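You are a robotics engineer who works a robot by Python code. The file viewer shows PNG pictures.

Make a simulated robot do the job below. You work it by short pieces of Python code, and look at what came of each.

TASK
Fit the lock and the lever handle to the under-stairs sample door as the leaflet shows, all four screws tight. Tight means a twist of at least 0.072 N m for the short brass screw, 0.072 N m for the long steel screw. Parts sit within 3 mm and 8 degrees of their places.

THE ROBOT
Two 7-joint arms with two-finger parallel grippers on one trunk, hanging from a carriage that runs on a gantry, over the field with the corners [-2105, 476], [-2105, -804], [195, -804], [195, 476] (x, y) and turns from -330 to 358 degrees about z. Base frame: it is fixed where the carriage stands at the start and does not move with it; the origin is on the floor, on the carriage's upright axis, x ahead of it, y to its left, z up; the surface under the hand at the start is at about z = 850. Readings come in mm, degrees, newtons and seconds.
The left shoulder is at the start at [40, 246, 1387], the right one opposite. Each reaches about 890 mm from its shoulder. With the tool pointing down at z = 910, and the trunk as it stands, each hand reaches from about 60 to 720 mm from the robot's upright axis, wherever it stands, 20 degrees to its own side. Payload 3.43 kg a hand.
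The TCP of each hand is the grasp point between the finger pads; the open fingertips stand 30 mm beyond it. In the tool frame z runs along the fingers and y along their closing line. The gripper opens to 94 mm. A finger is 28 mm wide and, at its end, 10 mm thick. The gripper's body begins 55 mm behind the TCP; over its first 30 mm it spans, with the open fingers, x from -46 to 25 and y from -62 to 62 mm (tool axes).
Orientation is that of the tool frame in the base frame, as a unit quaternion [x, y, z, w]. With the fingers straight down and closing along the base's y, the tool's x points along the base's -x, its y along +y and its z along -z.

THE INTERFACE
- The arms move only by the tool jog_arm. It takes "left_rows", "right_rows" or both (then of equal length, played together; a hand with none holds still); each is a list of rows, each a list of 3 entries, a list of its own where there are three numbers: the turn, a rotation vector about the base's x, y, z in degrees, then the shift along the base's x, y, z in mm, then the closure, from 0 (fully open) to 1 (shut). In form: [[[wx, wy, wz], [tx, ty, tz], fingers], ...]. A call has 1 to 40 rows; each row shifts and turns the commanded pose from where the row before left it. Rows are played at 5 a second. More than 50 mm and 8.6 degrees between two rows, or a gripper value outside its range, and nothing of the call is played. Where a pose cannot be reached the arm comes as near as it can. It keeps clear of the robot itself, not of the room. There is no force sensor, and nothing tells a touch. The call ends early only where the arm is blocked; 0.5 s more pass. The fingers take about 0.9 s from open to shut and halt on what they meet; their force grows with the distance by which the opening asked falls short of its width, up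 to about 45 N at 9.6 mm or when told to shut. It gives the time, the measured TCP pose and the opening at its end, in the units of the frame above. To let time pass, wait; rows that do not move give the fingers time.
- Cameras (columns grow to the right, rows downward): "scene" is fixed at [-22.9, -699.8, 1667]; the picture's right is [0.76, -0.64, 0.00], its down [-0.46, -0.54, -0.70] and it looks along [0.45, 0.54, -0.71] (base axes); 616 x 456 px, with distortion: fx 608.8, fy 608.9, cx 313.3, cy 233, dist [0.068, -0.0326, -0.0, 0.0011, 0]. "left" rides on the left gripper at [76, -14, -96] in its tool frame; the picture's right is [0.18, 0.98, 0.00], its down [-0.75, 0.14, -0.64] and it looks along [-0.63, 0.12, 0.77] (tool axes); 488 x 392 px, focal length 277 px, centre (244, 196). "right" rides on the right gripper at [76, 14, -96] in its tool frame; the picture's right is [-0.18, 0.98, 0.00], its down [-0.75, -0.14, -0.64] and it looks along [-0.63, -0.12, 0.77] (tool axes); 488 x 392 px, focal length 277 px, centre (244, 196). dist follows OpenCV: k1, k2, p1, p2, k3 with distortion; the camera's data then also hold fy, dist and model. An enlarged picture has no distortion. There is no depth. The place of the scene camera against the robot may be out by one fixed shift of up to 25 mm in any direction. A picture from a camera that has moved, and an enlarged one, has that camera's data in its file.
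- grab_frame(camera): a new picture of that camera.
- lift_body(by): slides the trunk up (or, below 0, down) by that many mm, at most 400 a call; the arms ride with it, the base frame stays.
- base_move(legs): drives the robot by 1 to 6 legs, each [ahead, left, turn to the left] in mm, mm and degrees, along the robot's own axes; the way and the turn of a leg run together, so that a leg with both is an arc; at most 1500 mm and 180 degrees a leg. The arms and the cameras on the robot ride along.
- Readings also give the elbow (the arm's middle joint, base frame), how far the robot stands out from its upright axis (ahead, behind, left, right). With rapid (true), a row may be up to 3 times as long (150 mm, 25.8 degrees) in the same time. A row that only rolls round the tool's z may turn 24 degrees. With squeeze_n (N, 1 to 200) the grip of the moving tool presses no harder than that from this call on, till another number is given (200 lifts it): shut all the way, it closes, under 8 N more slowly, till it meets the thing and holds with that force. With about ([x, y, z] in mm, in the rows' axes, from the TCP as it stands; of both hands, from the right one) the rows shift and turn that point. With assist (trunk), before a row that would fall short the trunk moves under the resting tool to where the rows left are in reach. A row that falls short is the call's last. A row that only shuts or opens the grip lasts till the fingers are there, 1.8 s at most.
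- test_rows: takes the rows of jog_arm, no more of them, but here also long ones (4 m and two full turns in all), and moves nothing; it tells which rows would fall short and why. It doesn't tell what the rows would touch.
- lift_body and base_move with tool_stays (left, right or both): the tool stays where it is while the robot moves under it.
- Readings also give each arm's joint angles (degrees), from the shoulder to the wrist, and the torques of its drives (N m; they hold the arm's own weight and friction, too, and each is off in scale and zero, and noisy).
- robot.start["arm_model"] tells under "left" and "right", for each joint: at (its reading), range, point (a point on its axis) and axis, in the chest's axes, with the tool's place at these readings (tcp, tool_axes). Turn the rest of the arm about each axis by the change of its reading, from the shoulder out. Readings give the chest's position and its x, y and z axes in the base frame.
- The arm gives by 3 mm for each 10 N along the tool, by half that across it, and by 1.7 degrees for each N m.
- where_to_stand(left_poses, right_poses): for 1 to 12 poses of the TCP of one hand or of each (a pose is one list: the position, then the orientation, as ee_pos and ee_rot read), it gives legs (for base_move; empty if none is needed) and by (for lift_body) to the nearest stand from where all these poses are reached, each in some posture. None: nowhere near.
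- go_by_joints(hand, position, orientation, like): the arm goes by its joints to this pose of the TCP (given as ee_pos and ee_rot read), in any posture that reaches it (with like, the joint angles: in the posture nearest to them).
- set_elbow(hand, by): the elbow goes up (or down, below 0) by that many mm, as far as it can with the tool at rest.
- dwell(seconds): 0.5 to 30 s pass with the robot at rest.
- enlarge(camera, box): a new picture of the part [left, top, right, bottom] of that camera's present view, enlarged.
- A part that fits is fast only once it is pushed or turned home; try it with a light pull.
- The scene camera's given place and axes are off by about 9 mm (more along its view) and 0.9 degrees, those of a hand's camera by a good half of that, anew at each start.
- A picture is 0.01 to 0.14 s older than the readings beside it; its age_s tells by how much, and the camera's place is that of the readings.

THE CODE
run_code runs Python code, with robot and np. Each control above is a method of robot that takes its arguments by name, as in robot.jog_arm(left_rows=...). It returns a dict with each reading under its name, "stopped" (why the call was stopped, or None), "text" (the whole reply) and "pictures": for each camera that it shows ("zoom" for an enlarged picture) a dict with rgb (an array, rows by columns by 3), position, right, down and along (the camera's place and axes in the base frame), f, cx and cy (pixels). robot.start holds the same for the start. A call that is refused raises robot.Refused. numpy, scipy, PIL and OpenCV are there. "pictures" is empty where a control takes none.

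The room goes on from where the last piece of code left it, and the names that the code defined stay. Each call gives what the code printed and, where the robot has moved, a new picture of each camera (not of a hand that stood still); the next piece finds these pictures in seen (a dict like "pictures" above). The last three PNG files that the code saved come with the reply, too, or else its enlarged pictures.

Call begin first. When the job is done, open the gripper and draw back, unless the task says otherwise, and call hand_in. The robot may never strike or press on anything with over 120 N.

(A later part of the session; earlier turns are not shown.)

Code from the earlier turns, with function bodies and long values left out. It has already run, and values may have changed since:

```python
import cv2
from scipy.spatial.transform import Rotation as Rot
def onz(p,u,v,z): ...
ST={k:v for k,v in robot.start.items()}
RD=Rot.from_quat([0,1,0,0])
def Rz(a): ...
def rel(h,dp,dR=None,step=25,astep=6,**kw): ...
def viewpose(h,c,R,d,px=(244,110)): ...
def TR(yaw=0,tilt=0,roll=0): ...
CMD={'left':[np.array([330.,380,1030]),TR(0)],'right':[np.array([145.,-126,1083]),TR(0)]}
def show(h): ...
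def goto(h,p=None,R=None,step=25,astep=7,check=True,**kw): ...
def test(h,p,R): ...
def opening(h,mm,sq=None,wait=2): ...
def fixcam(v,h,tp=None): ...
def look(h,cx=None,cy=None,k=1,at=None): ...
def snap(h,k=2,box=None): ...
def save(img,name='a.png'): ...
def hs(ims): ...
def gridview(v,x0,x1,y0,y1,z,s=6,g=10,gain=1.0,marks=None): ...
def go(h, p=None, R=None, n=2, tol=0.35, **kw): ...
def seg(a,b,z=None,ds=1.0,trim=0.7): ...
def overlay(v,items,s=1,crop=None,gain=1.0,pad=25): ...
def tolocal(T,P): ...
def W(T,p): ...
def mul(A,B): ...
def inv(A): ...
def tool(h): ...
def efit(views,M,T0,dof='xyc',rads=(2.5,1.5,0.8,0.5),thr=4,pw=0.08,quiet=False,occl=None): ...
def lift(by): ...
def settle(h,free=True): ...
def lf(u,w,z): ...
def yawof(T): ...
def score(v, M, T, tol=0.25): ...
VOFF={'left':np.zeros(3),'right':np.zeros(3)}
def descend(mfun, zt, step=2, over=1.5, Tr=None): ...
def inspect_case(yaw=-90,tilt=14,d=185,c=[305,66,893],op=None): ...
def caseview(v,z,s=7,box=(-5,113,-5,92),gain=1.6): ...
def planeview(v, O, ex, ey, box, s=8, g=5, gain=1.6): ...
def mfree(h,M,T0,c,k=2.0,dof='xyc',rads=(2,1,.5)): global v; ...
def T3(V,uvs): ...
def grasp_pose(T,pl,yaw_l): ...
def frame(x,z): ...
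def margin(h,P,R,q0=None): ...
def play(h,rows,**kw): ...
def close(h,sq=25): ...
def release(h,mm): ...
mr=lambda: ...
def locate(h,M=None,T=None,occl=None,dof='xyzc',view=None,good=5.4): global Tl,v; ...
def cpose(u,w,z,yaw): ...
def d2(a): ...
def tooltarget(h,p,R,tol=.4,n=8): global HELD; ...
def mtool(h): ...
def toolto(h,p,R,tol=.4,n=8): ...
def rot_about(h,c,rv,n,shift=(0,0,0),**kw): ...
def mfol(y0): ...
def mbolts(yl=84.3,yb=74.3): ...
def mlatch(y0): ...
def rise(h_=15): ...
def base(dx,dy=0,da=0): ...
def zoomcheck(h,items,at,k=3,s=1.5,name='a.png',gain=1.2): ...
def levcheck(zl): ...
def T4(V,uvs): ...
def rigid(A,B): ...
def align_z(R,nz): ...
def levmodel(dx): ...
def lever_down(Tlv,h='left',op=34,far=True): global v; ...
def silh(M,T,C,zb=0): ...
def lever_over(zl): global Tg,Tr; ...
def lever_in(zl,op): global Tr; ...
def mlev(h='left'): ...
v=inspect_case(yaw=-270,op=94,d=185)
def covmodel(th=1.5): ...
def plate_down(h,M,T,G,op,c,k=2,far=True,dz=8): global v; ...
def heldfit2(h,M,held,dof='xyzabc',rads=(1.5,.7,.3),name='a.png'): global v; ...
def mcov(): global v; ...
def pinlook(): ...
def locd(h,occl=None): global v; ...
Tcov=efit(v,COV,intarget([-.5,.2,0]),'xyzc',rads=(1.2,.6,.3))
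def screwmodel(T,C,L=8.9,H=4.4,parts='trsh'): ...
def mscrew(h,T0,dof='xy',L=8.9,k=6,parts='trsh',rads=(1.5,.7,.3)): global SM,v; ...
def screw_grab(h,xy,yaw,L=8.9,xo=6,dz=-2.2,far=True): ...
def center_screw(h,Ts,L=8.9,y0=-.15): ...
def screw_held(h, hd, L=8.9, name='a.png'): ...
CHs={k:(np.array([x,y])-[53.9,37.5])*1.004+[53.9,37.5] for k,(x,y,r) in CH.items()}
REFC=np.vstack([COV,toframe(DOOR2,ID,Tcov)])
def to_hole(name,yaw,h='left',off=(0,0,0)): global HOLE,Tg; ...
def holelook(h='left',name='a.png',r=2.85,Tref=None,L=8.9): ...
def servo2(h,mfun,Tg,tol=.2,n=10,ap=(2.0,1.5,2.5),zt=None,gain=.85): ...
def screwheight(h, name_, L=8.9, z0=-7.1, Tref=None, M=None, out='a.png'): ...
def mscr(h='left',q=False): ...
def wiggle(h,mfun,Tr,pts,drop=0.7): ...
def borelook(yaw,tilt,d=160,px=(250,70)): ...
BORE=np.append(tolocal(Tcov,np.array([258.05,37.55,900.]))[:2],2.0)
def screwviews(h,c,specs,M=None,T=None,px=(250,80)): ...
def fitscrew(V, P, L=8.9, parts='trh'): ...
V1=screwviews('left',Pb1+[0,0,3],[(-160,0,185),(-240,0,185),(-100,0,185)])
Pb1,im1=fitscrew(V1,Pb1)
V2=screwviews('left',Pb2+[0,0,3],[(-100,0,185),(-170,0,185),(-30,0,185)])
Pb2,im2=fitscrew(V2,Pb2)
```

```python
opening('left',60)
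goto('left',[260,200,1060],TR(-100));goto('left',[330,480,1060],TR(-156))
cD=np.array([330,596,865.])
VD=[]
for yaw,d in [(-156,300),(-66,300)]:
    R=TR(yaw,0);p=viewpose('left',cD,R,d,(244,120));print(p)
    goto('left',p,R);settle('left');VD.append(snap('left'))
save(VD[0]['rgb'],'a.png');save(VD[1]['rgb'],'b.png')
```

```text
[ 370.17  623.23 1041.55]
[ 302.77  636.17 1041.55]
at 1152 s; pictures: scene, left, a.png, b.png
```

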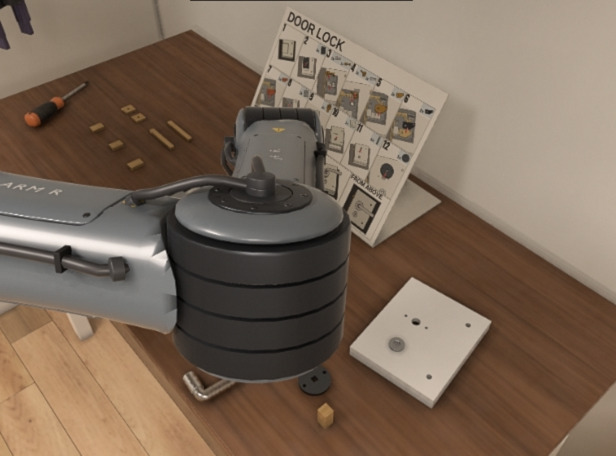

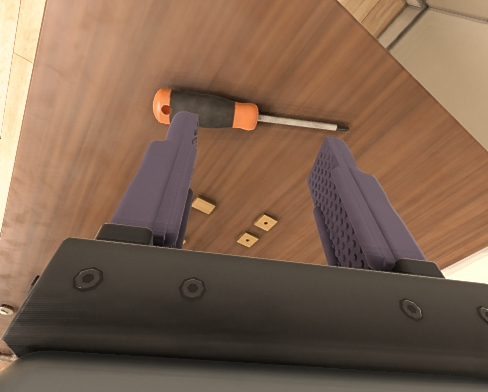

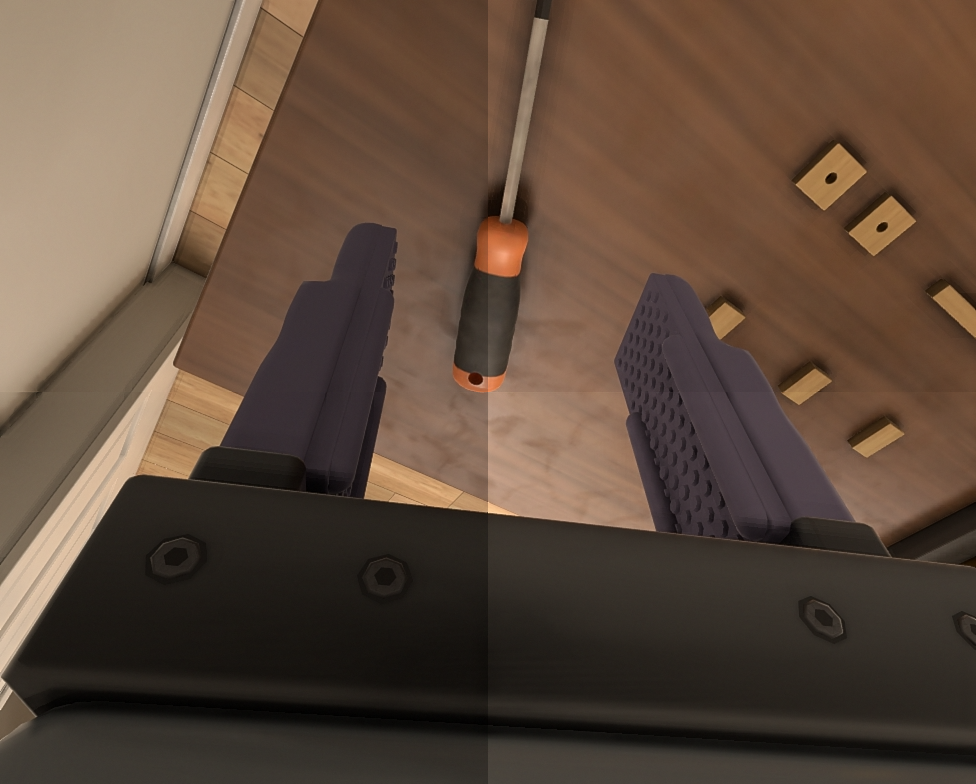

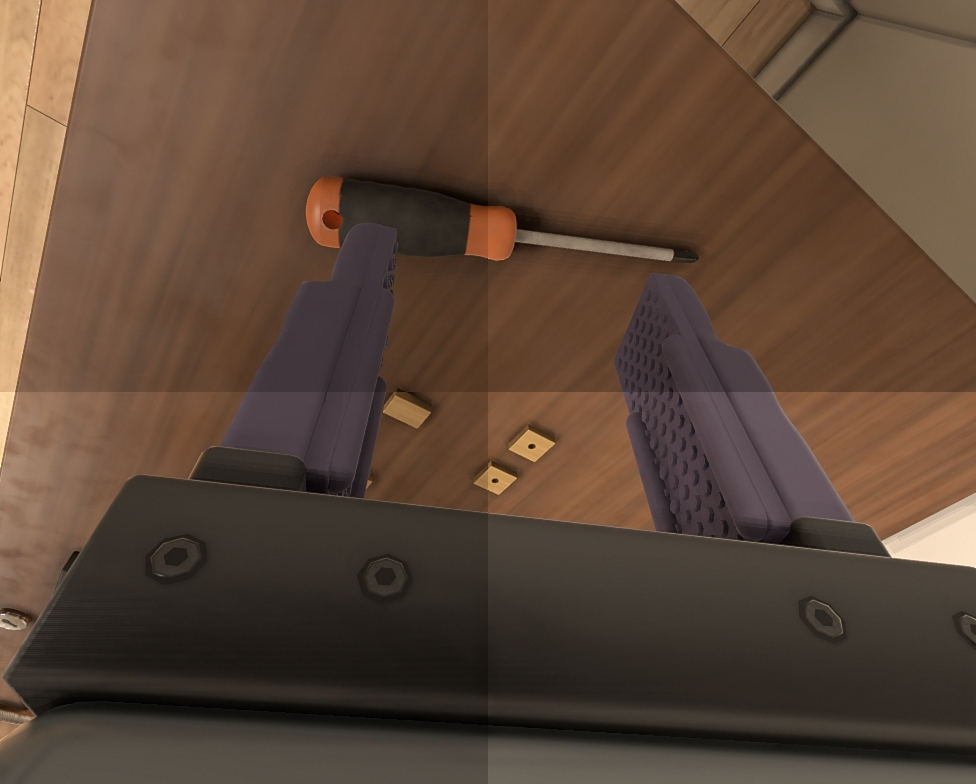

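```python
R=TR(-236,0);p=viewpose('left',cD,R,270,(244,90));print(p)
goto('left',p,R);settle('left');VD.append(snap('left'))
save(VD[2]['rgb'][:520],'a.png')
u=np.array([*d2(24),0]);n=np.array([*d2(114),0])
save(np.vstack([planeview(z,cD,n,u,(-35,35,-110,125),s=4,g=10,gain=1.4) for z in VD]),'b.png')
for z in VD: print(z['position'])
```

```text
[ 337.86  587.57 1024.14]
[ 425.56  672.77 1134.13]
[ 255.3   690.03 1133.12]
[ 394.84  540.21 1115.16]
at 1157 s; pictures: scene, left, a.png, b.png
```

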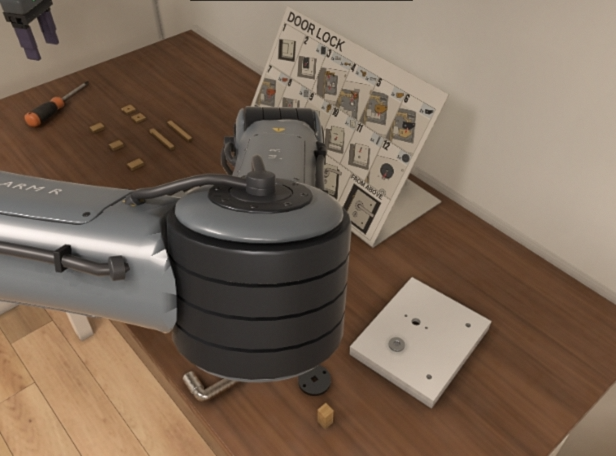

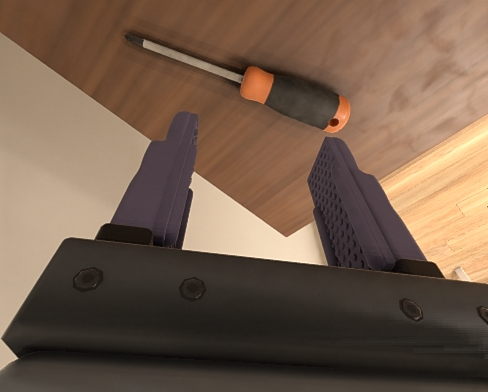

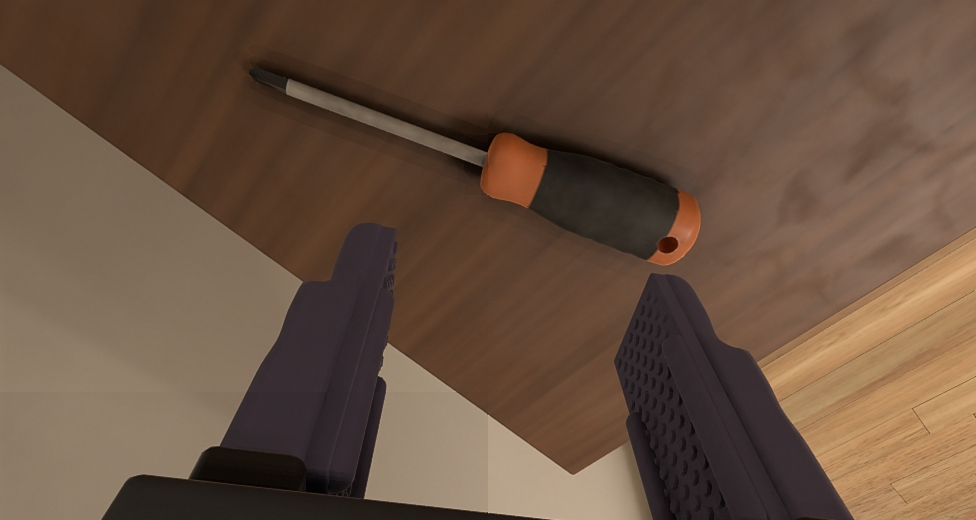

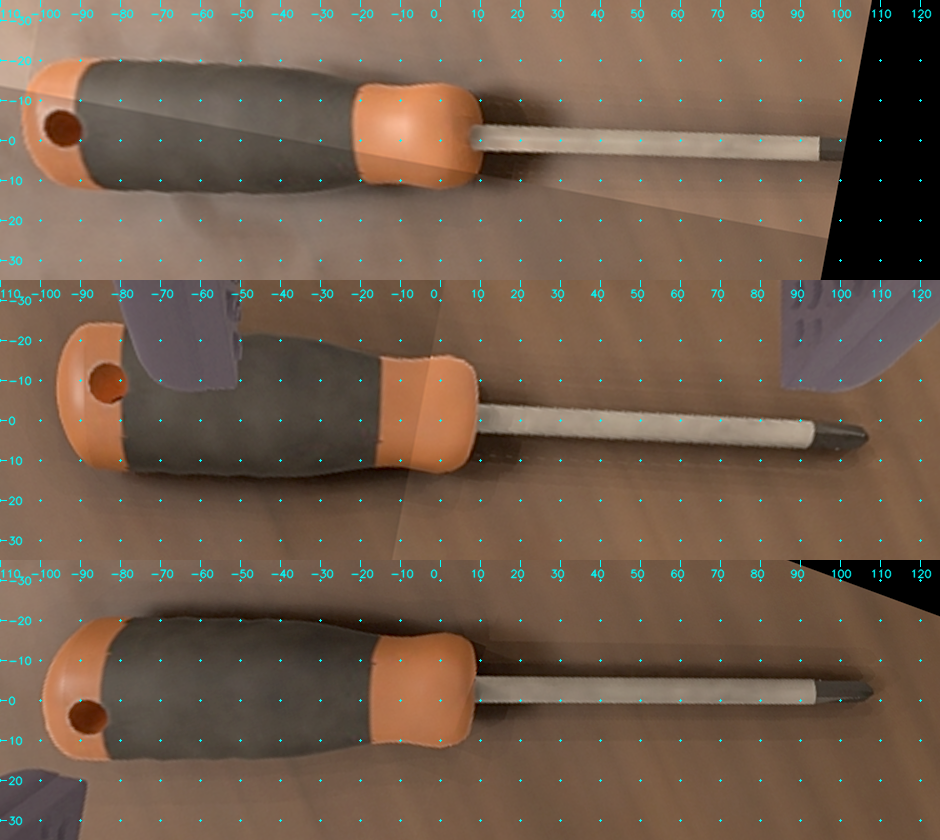

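```python
def trip(obs):
    A=[];b=[]
    for z,(a_,s_) in obs:
        Q=cD+n*a_+u*s_;d=Q-z['position'];d/=np.linalg.norm(d);N=np.eye(3)-np.outer(d,d);A.append(N);b.append(N@Q)
    X=np.linalg.lstsq(np.vstack(A),np.concatenate(b),rcond=None)[0];return X,[round(float(np.linalg.norm(N@X-q)),2) for N,q in zip(A,b)]
print(trip([(VD[1],(3.9,107)),(VD[2],(-2.2,108.3))]))
print(trip([(VD[0],(2,95)),(VD[1],(3.4,93.5)),(VD[2],(-2.2,94))]))
print(trip([(VD[0],(-.8,9)),(VD[1],(-1,9.5)),(VD[2],(-2.8,9))]))
print(trip([(VD[1],(-6,-96)),(VD[2],(-3,-97))]))
# driver frame: origin at the tip, z from the tip toward the butt
PROF=np.array([[15,3],[95,3],[104,12.3],[108,13.2],[118,12.5],[124,13],[135,15.3],[145,16.5],[165,16.6],[185,16.8]])
def drvmodel(T,C,parts='sh',ds=1.0):
    c=tolocal(T,C);D=np.hypot(c[0],c[1]);a=np.arctan2(c[1],c[0]);M=[]
    segs=([(15,3,95,3)] if 's' in parts else [])+([(*PROF[i],*PROF[i+1]) for i in range(3,len(PROF)-1)] if 'h' in parts else [])
    for z0,r0,z1,r1 in segs:
        for k in (-1,1):
            f=lambda z,r:(lambda b:[r*np.cos(a+k*b),r*np.sin(a+k*b),z])(np.arccos(np.clip((r+(c[2]-z)*(r1-r0)/(z1-z0))/D,-1,1)))
            M.append(seg(f(z0,r0),f(z1,r1),None,ds,.3))
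    return np.vstack(M)
def axisT(tip,other):
    zz=np.array(other,float)-tip;zz/=np.linalg.norm(zz);x=np.cross([0,0,1.] if abs(zz[2])<.9 else [0,1.,0],zz);x/=np.linalg.norm(x)
    return (np.array(tip,float),Rot.from_matrix(np.array([x,np.cross(zz,x),zz]).T))
tipD=trip([(VD[1],(3.9,107)),(VD[2],(-2.2,108.3))])[0];butD=trip([(VD[1],(-6,-96)),(VD[2],(-3,-97))])[0]
Tdr=axisT(tipD,butD);print(Tdr[0],Tdr[1].apply([0,0,1]),np.linalg.norm(butD-tipD))
save(np.vstack([overlay(z,[(drvmodel(Tdr,z['position']),Tdr)])[:420] for z in VD]),'a.png')
```

```text
(array([431.19, 641.48, 856.72]), [0.27, 0.27])
(array([416.86, 635.4 , 858.9 ]), [1.13, 0.9, 0.99])
(array([338.89, 598.19, 863.66]), [0.85, 0.68, 0.78])
(array([244.94, 553.55, 868.92]), [0.06, 0.06])
[431.19 641.48 856.72] [-0.9  -0.43  0.06] 206.3300487051358
at 1157 s; pictures: a.png
```

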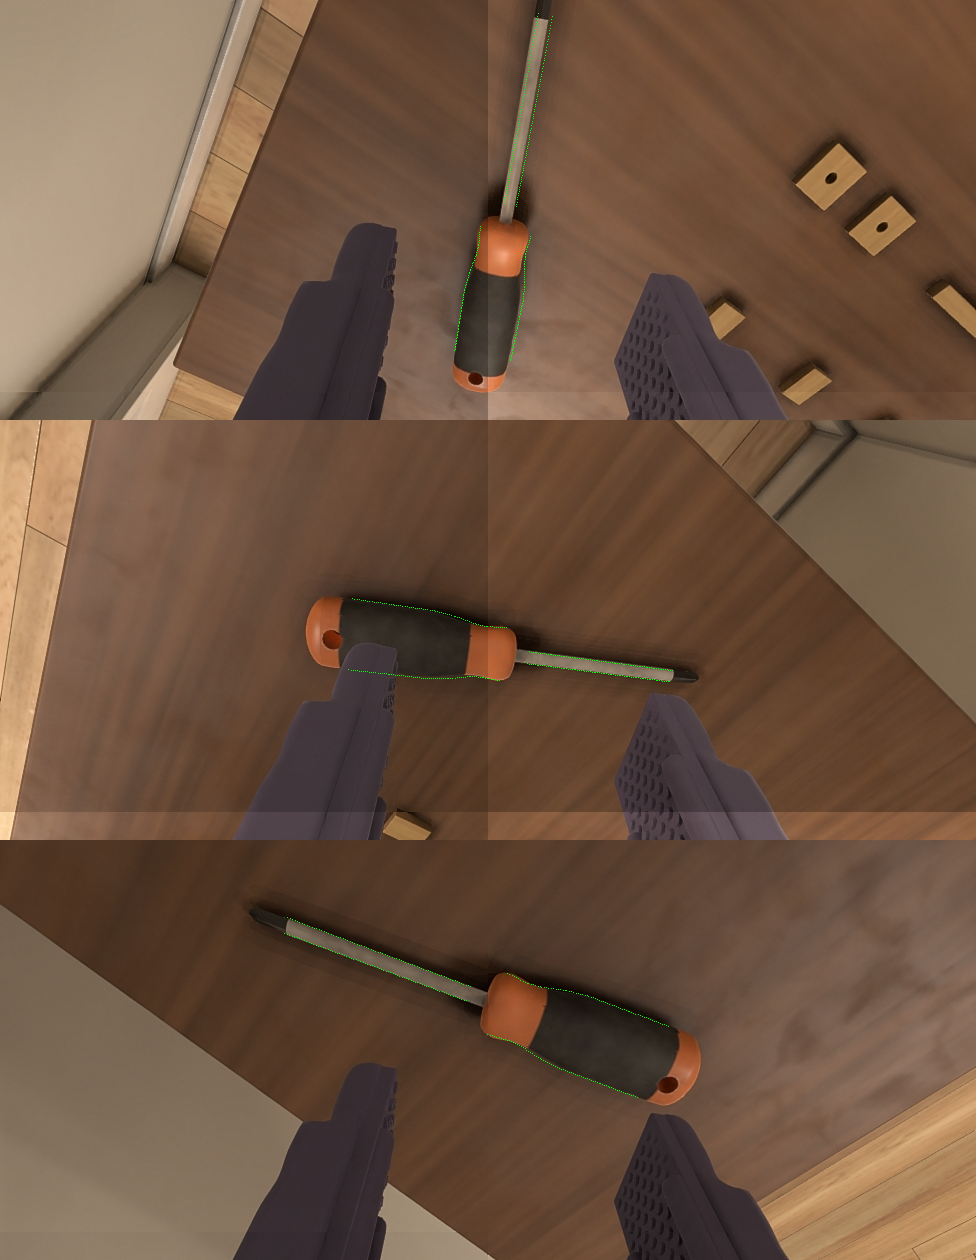

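```python
Tdr0=(Tdr[0].copy(),Tdr[1])
ax=Tdr[1].apply([0,0,1]);tz=np.array([0,0,-1.]);tz=tz-ax*(tz@ax);tz/=np.linalg.norm(tz)
Rg=frame(-ax,tz);print(Rg.apply([1,0,0]),Rg.apply([0,0,1]),yawof(RD.inv()*Rg) if False else '')
Pg=W(Tdr,[0,0,113])-tz*19.6
opening('left',50)
goto('left',Pg-tz*80,Rg);go('left',Pg-tz*35,Rg,step=12);settle('left');show('left')
def mdrv(h,T0,dof='xyc',parts='sh',rads=(3,2,1,.5),name='a.png'):
    global v
    v=snap(h);M=drvmodel(T0,v['position'],parts);T=efit(v,M,T0,dof,rads=rads,quiet=True)
    if name: save(overlay(v,[(M,T)])[:540],name)
    return T
T=mdrv('left',Tdr);hd=mul(inv(v['tool']),T);print(hd[0],W(hd,[0,0,113]),hd[1].apply([0,0,1]))
```

```text
[ 0.9   0.43 -0.06] [-0.05 -0.03 -1.  ] 
left cmd [332.14 594.7  917.71] err [ 0.06 -0.   -0.31 -0.08  0.17 -0.05] open 50.0 q [  75   56 -112   51  -61   16  -66]
[103.85  -1.38  54.83] [-9.15 -0.28 54.97] [-1.    0.01  0.  ]
at 1165 s; pictures: scene, left, a.png
```

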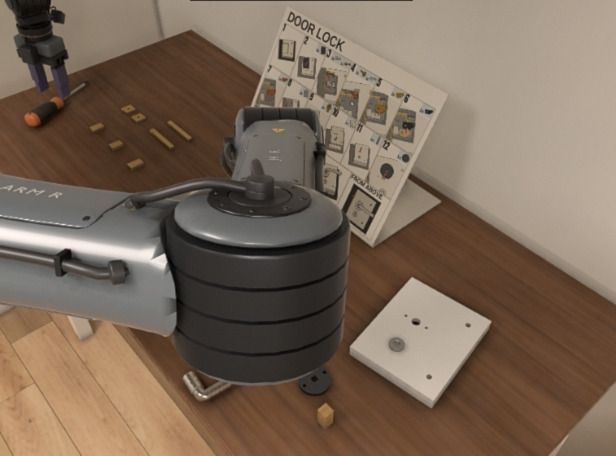

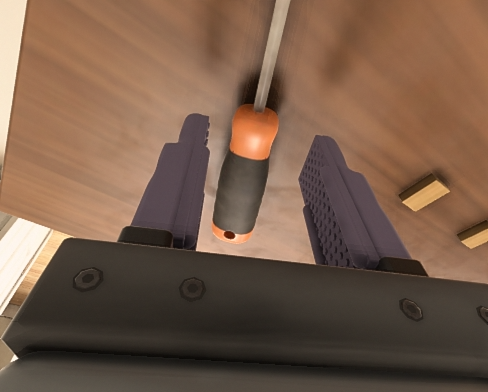

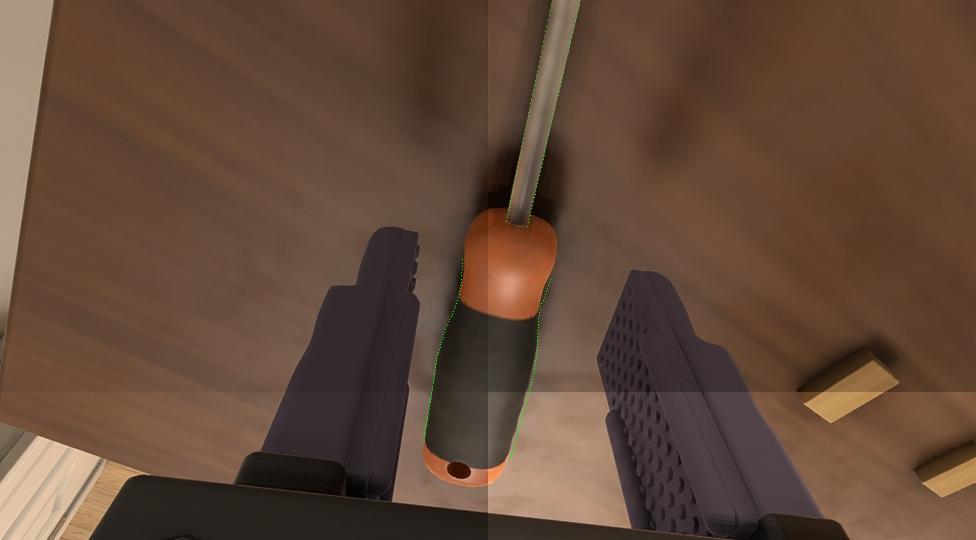

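```python
J=onz(v,519,219,862.8);print('junction',J,'s',tolocal(Tdr,J))
PROF=np.array([[15,3],[99,3],[107,12.3],[111,13.2],[121,12.5],[127,13],[138,15.3],[148,16.5],[168,16.6],[188,16.6]])
Pg=W(Tdr,[0,0,116])-tz*19.6+Rg.apply([0,-.3,0])
go('left',Pg-tz*8,Rg,step=8);go('left',Pg,Rg,step=3);settle('left');show('left')
T=mdrv('left',Tdr,dof='y',rads=(2,1,.5));hd=mul(inv(v['tool']),T);print(W(hd,[0,0,116]))
close('left',30);T=mdrv('left',Tdr,dof='yc',rads=(2,1,.5),name='b.png');hd=mul(inv(v['tool']),T);print(W(hd,[0,0,116]),hd[1].apply([0,0,1]))
```

```text
junction [338.77 598.16 862.8 ] s [ -0.28   0.04 102.25]
left cmd [327.4  592.81 883.14] err [-0.7  -1.21  1.16  0.3  -0.04 -0.1 ] open 50.0 q [  70   54 -112   48  -56   16  -65]
[ 0.38 -0.5  19.58]
closed left 26.7
[ 0.77 -0.44 20.01] [-1.  0. -0.]
at 1171 s; pictures: scene, left, a.png, b.png
```

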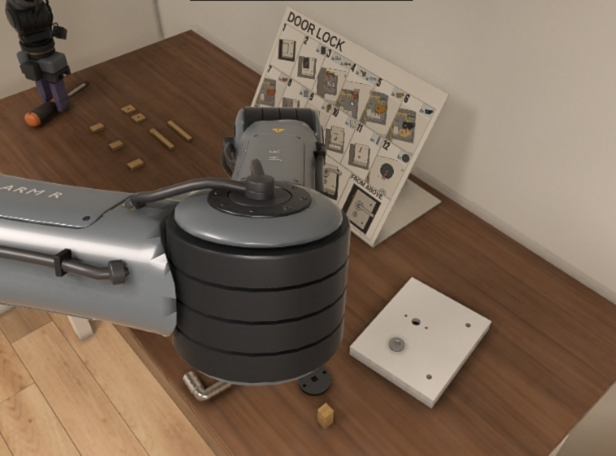

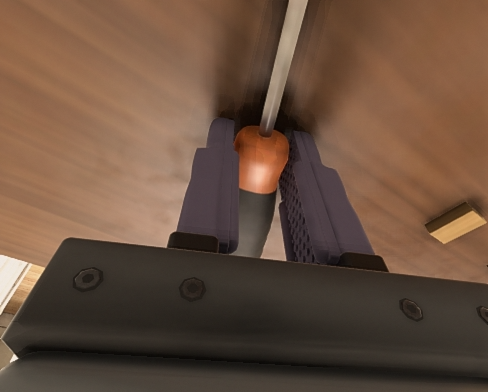

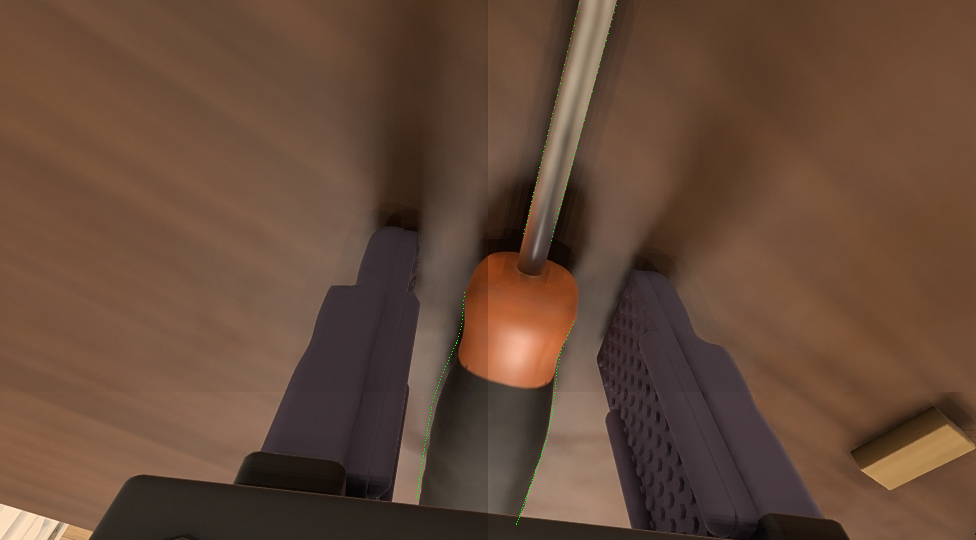

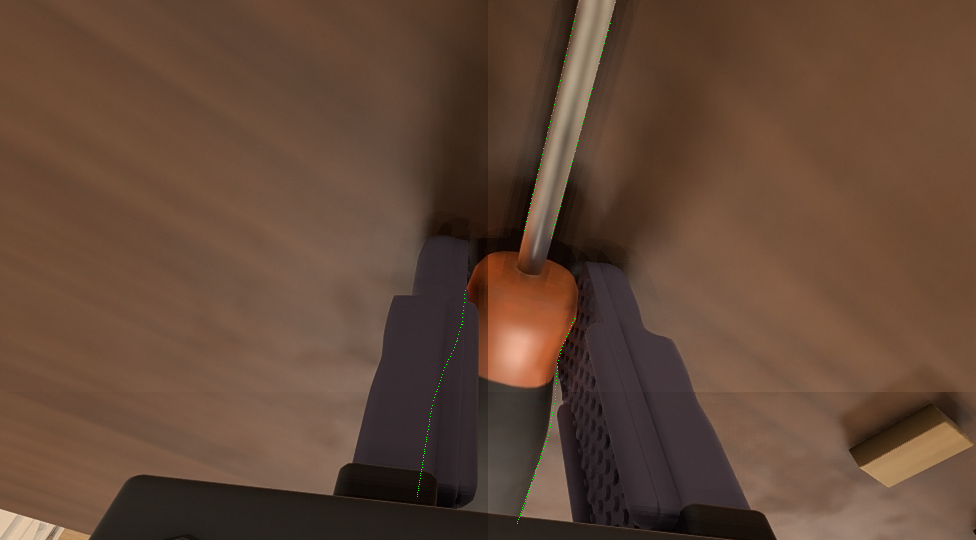

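```python
close('left',45);PICKD=(CMD['left'][0].copy(),CMD['left'][1]);HDL=mul(inv(PICKD),Tdr)
vA=snap('left')
rise(20);settle('left');vB=snap('left')
save(np.hstack([vA['rgb'][:520,330:720],vB['rgb'][:520,330:720]]),'a.png');show('left');print(ST['chest position'])
```

```text
closed left 26.4
left cmd [326.87 592.02 903.43] err [-0.07  0.08 -0.83  0.13  0.12 -0.04] open 26.4 q [  70   54 -112   47  -56   16  -65]
[-129.7, 0.6, 1409.4]
at 1174 s; pictures: scene, right, left, a.png
```

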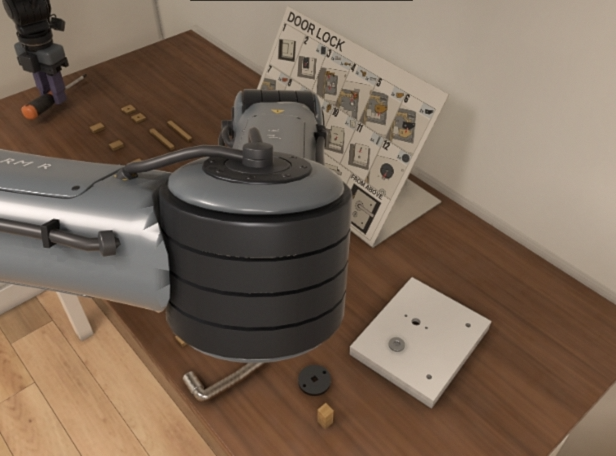

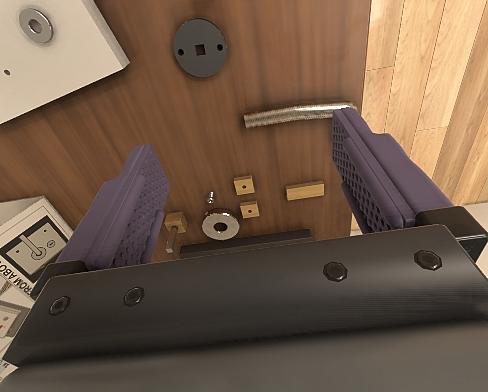

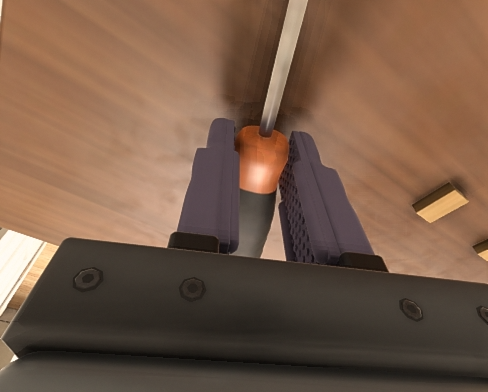

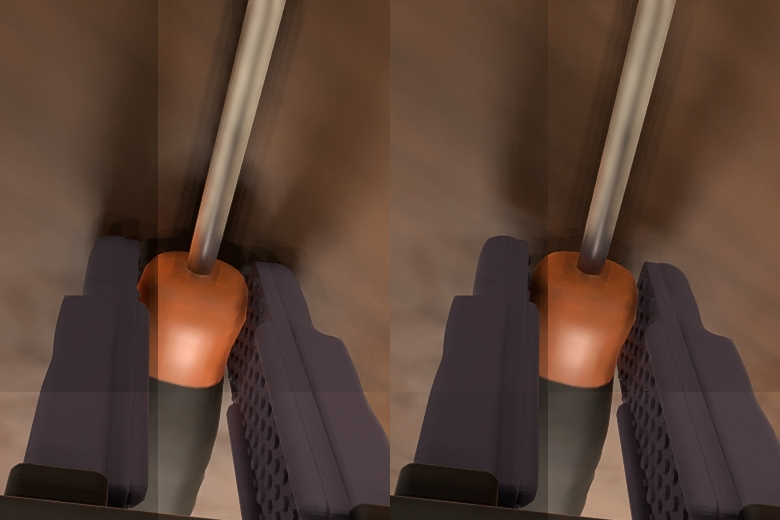

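```python
goto('left',CMD['left'][0]+[0,0,150],step=15)
goto('left',[300,400,1060],TR(-120),step=15,astep=5)
goto('left',[300,215,1060],TR(-90),step=15,astep=5);settle('left');show('left')
Rh=frame([0,0,1],[0,1,0])
print(test('right',[300,-100,1060],Rh));print(margin('right',[300,150,1040],Rh),margin('right',[300,150,1040],frame([-1,0,0],[0,1,0])))
show('right')
```

```text
left cmd [ 301.25  214.86 1060.73] err [-0.05  0.04 -0.13  0.02 -0.06  0.04] open 26.4 q [  96   42 -112  112  -72   -3   68]
every row is in reach
(np.float64(43.76159378571367), array([  51.63,   20.76,  -98.18,   81.11,    8.98,   29.35, -126.83])) (np.float64(36.980106230588696), array([ 28.05,  13.98, -53.84,  78.07, -38.35,  23.39, 110.52]))
right cmd [ 259.9  -328.   1054.08] err [-0.1  -0.7   0.82  0.    0.    0.  ] open 89.7 q [ 103   62 -123  119  -69   -5   54]
at 1183 s; pictures: scene, left
```

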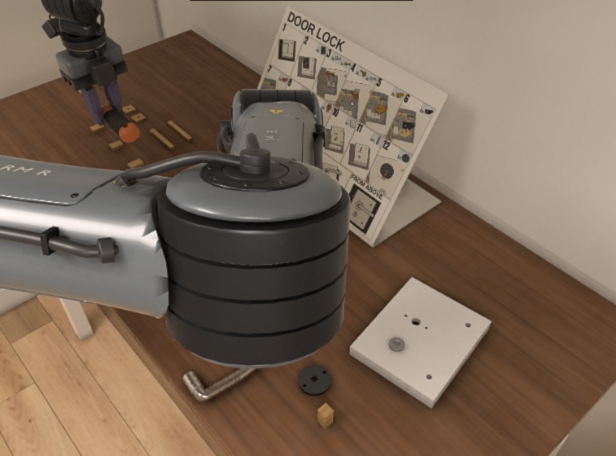

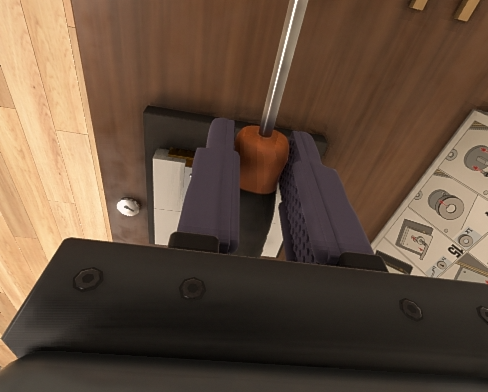

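```python
opening('right',56)
goto('right',[300,-150,1070],Rh,step=20,astep=6)
Tdw=mul(tool('left'),HDL);print(W(Tdw,[0,0,206]),Tdw[1].apply([0,0,1]))
Pr=W(Tdw,[0,0,180])
goto('right',Pr-[0,110,0],Rh,step=20);settle('right');show('right')
vr=snap('right');save(overlay(vr,[(drvmodel(Tdw,vr['position']),Tdw)])[:540],'a.png')
```

```text
[ 301.34  125.69 1040.6 ] [ 0. -1.  0.]
right cmd [ 301.11   43.75 1040.6 ] err [-0.11  0.15  0.1   0.01 -0.04  0.08] open 55.9 q [  58   33 -111   87   22   35 -120]
at 1199 s; pictures: scene, right, a.png
```

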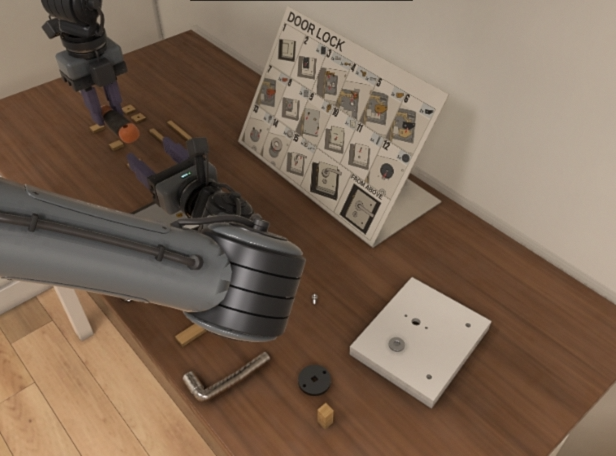

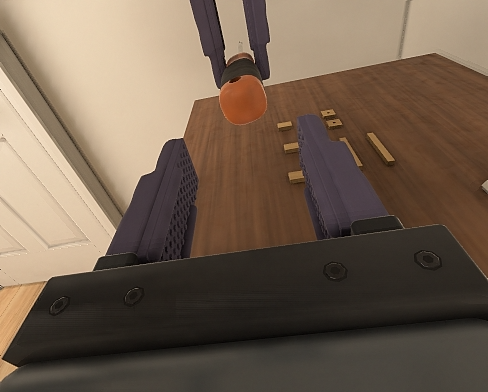

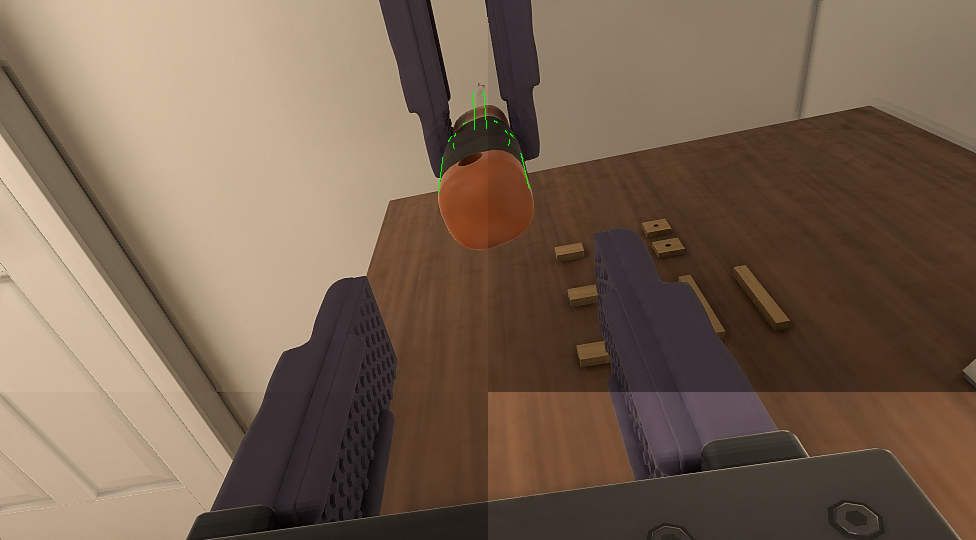

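```python
z=look('right',k=4,at=W(Tdw,[0,0,170]))
O=W(Tdw,[0,0,196])
im=planeview(z,O,[0,0,-1],[1,0,0],(-30,25,-25,25),s=10,g=5,gain=1.5)
save(hs([overlay(z,[(drvmodel(Tdw,z['position']),Tdw)],1.4,gain=1.5),im]),'a.png')
```

```text
at 1199 s; pictures: a.png
```

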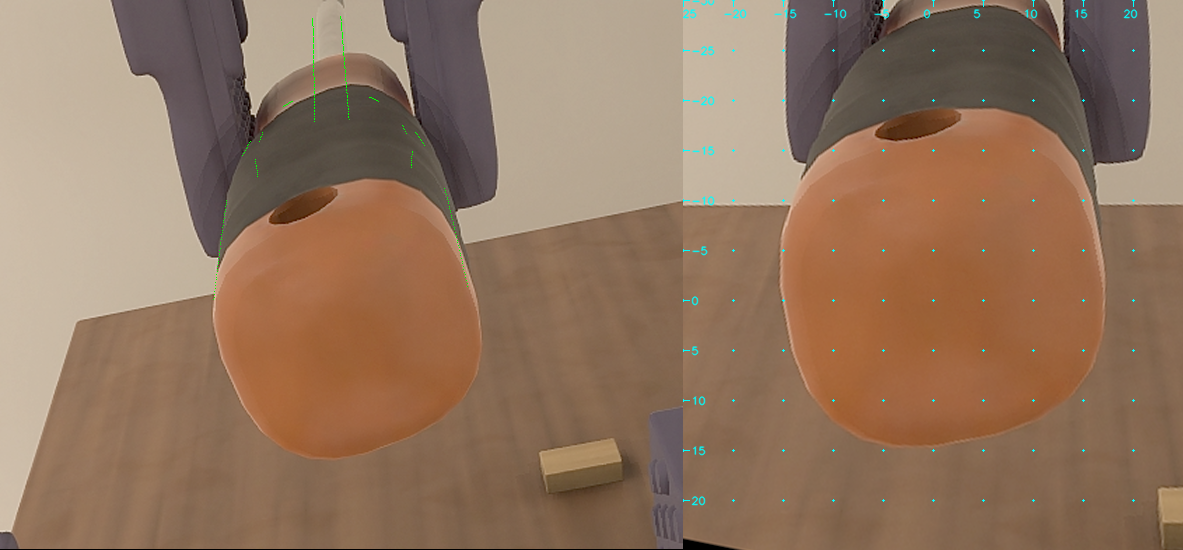

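```python
def latfit(h,T0,k=4,at=165,name=None):
    # lateral place of the driver's axis as seen from this camera: offsets of the handle and of the shaft
    z=look(h,k=k,at=W(T0,[0,0,at]));c=tolocal(T0,z['position']);a=np.arctan2(c[1],c[0]);lat=T0[1].apply([-np.sin(a),np.cos(a),0]);out=[];its=[]
    for parts,zr in (('h',(150,190)),('s',(15,60))):
        M=drvmodel(T0,z['position'],parts,ds=.5);M=M[(M[:,2]>zr[0])&(M[:,2]<zr[1])];best=None
        for o in np.arange(-4,4.01,.1):
            s=score(z,M,(T0[0]+lat*o,T0[1]))
            if best is None or s>best[0]: best=(s,o)
        out.append(best);its.append((M,(T0[0]+lat*best[1],T0[1])))
    print('lat dir',lat,'handle %.2f (%.1f) shaft %.2f (%.1f)'%(out[0][1],out[0][0],out[1][1],out[1][0]))
    return overlay(z,its,1.2,gain=1.4)
i1=latfit('right',Tdw,at=140)
Rh2=Rh*Rz(79);goto('right',Pr-[0,110,0],Rh2,astep=8);settle('right');show('right')
i2=latfit('right',Tdw,at=140);save(hs([i1,i2]),'a.png')
```

```text
Traceback (most recent call last):
  File "code154", line 12, in <module>
    i1=latfit('right',Tdw,at=140)
  File "code154", line 7, in latfit
    s=score(z,M,(T0[0]+lat*o,T0[1]))
  File "code54", line 9, in score
    im=v['blur'];P,Tn=xf(T,M);H,W_=im.shape[:2];uv,z=projn(v,P);t=projn(v,P+Tn*.1)[0]-uv;t/=np.linalg.norm(t,axis=1)[:,None];n=np.stack([-t[:,1],t[:,0]],1)
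       ~^^^^^^^^
KeyError: 'blur'
at 1199 s; pictures: 3704_zoom.png
```

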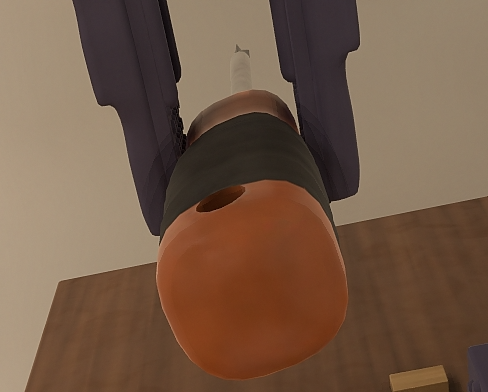

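```python
_score=score
def score(v,M,T):
    if 'blur' not in v: v['blur']=cv2.GaussianBlur(np.sqrt(v['rgb'].astype(np.float32)*255),(0,0),0.9)
    return _score(v,M,T)
i1=latfit('right',Tdw,at=140)
Rh2=Rh*Rz(79);goto('right',Pr-[0,110,0],Rh2,astep=8);settle('right');show('right')
i2=latfit('right',Tdw,at=140);save(hs([i1,i2]),'a.png')
```

```text
lat dir [-0.99 -0.    0.14] handle -0.60 (4.6) shaft -0.60 (1.9)
right cmd [ 302.15   40.07 1040.  ] err [ 0.15 -0.17  0.    0.14  0.08 -0.08] open 55.9 q [ 48  36 -94  88   4  37 -52]
lat dir [-0.02  0.    1.  ] handle 0.60 (5.0) shaft 0.90 (1.1)
at 1202 s; pictures: scene, right, a.png
```

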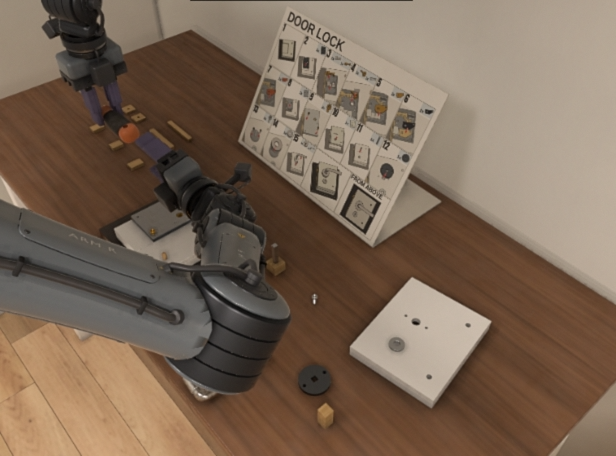

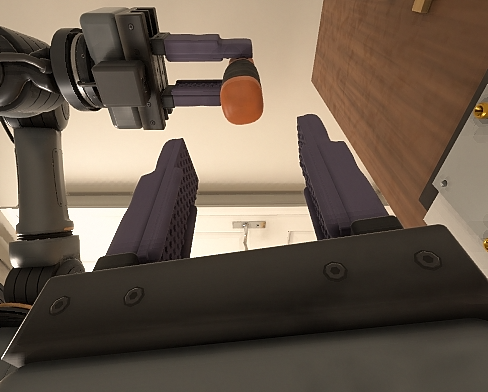

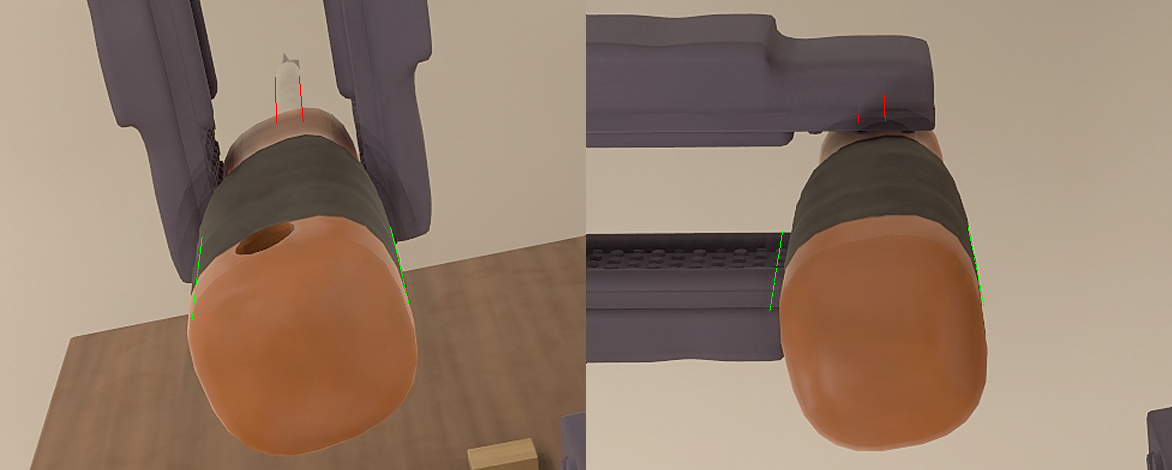

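```python
Tdw=(Tdw[0]+[.6,0,-.3],Tdw[1]);Pr=W(Tdw,[0,0,173])
goto('right',Pr-[0,50,0],Rh2,step=12);go('right',Pr-[0,15,0],Rh2,step=8);go('right',Pr,Rh2,step=5);settle('right');show('right')
vr=snap('right');save(overlay(vr,[(drvmodel(Tdw,vr['position']),Tdw)])[:540],'a.png')
```

```text
right cmd [ 301.93  158.09 1040.15] err [ 0.27 -1.29 -0.25  0.11  0.04  0.2 ] open 55.9 q [ 48  19 -92  79   3  30 -52]
at 1208 s; pictures: scene, right, a.png
```

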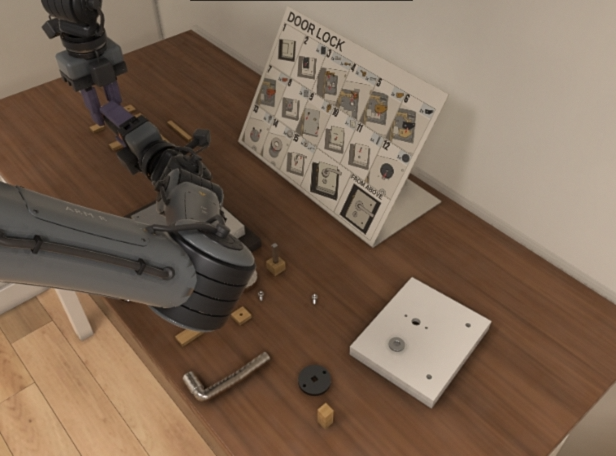

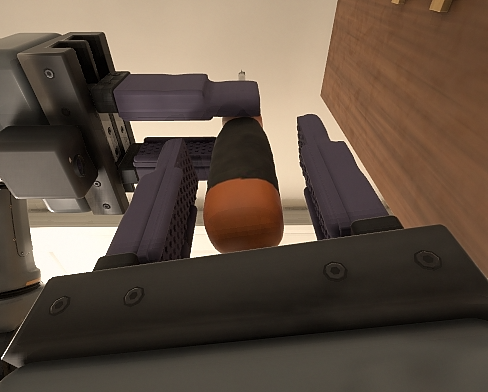

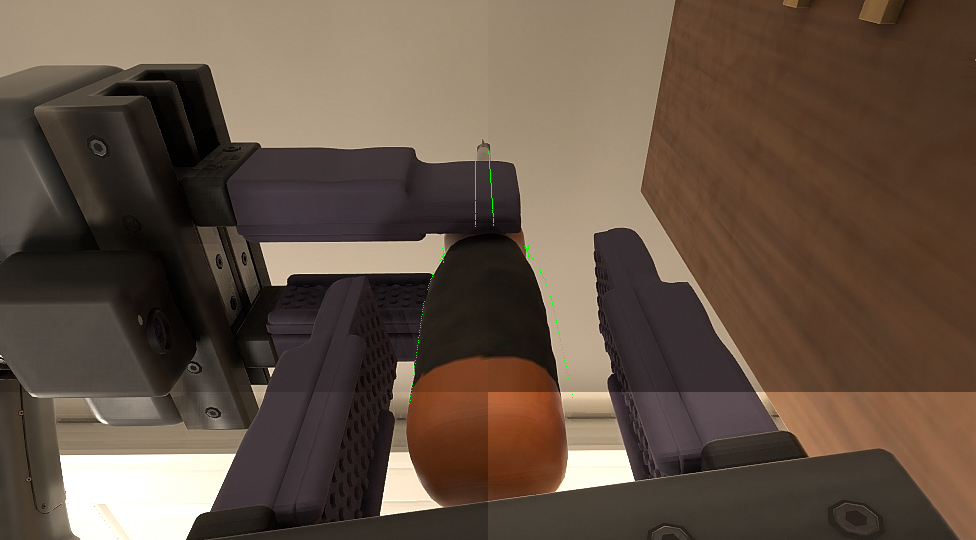

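```python
rel('right',[0,0,.8]);settle('right')
close('right',15);close('right',45)
HO_L=tool('left');HO_R=tool('right')
vA=snap('right')
close('left',5);release('left',50)
vB=snap('right');print(ST['right_opening'])
rel('left',[0,0,60],step=10);settle('left')
vC=snap('right');save(np.hstack([x['rgb'][60:540,330:650] for x in (vA,vB,vC)]),'a.png')
```

```text
closed right 29.8
closed right 29.6
closed left 27.2
29.6
at 1217 s; pictures: scene, right, left, a.png
```

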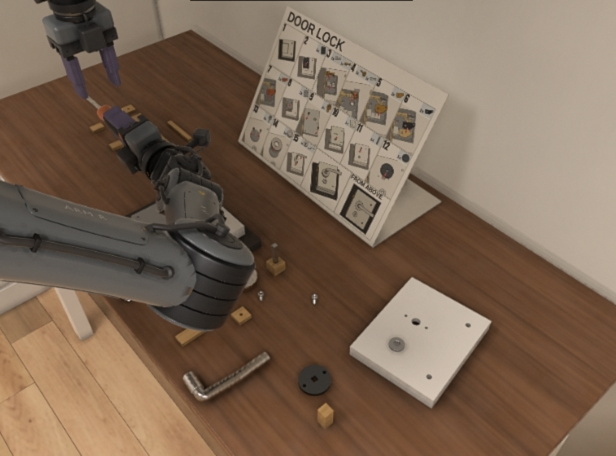

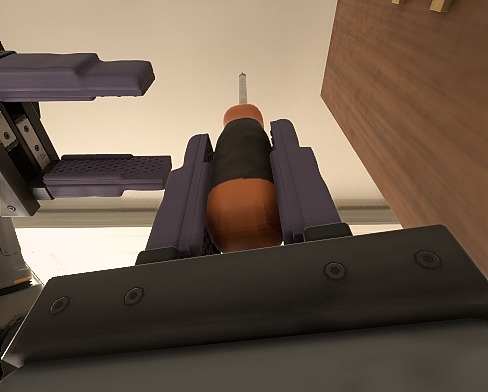

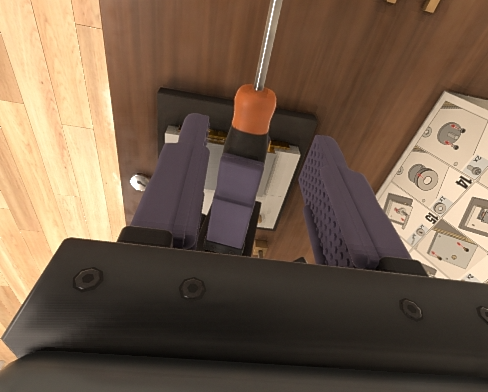

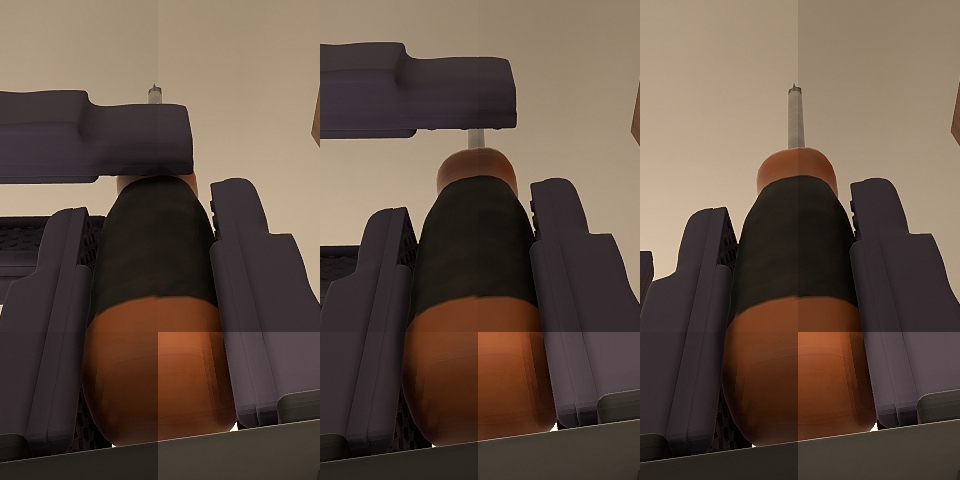

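```python
rel('left',[0,0,40],step=15);opening('left',90)
goto('left',[300,430,1120],TR(-90))
TIP=np.array([0,0,173.])
goto('right',[300,100,1150],Rh2,step=15)
print(test('right',[285,60,1160],TR(180)))
for yw in (20,180,320): print(margin('right',[258,38,1080],TR(yw)),margin('right',[312,91,1080],TR(yw)))
print(ST['chest position'])
```

```text
every row is in reach
(np.float64(3.9562207754543124), array([  98.64,    2.13, -111.27,  100.6 ,  -67.9 ,    4.74,  168.04])) (np.float64(13.791932643642014), array([  96.46,   -7.33, -110.76,   80.  ,  -69.76,    9.99,  158.21]))
(np.float64(22.072305778977913), array([ 103.12,    0.3 , -116.23,  101.57,  -61.93,    7.84,   10.44])) (np.float64(14.3103904861606), array([ 100.3 ,   -8.69, -115.76,   81.45,  -64.3 ,   14.01,    1.27]))
(np.float64(22.61246984975071), array([ 104.58,   -0.39, -117.84,  101.89,  -59.9 ,    8.8 , -128.72])) (np.float64(13.3710236305687), array([ 102.53,   -9.63, -118.66,   82.28,  -60.91,   16.22, -136.78]))
[-129.8, -0.3, 1411.6]
at 1224 s; pictures: scene, right, left
```

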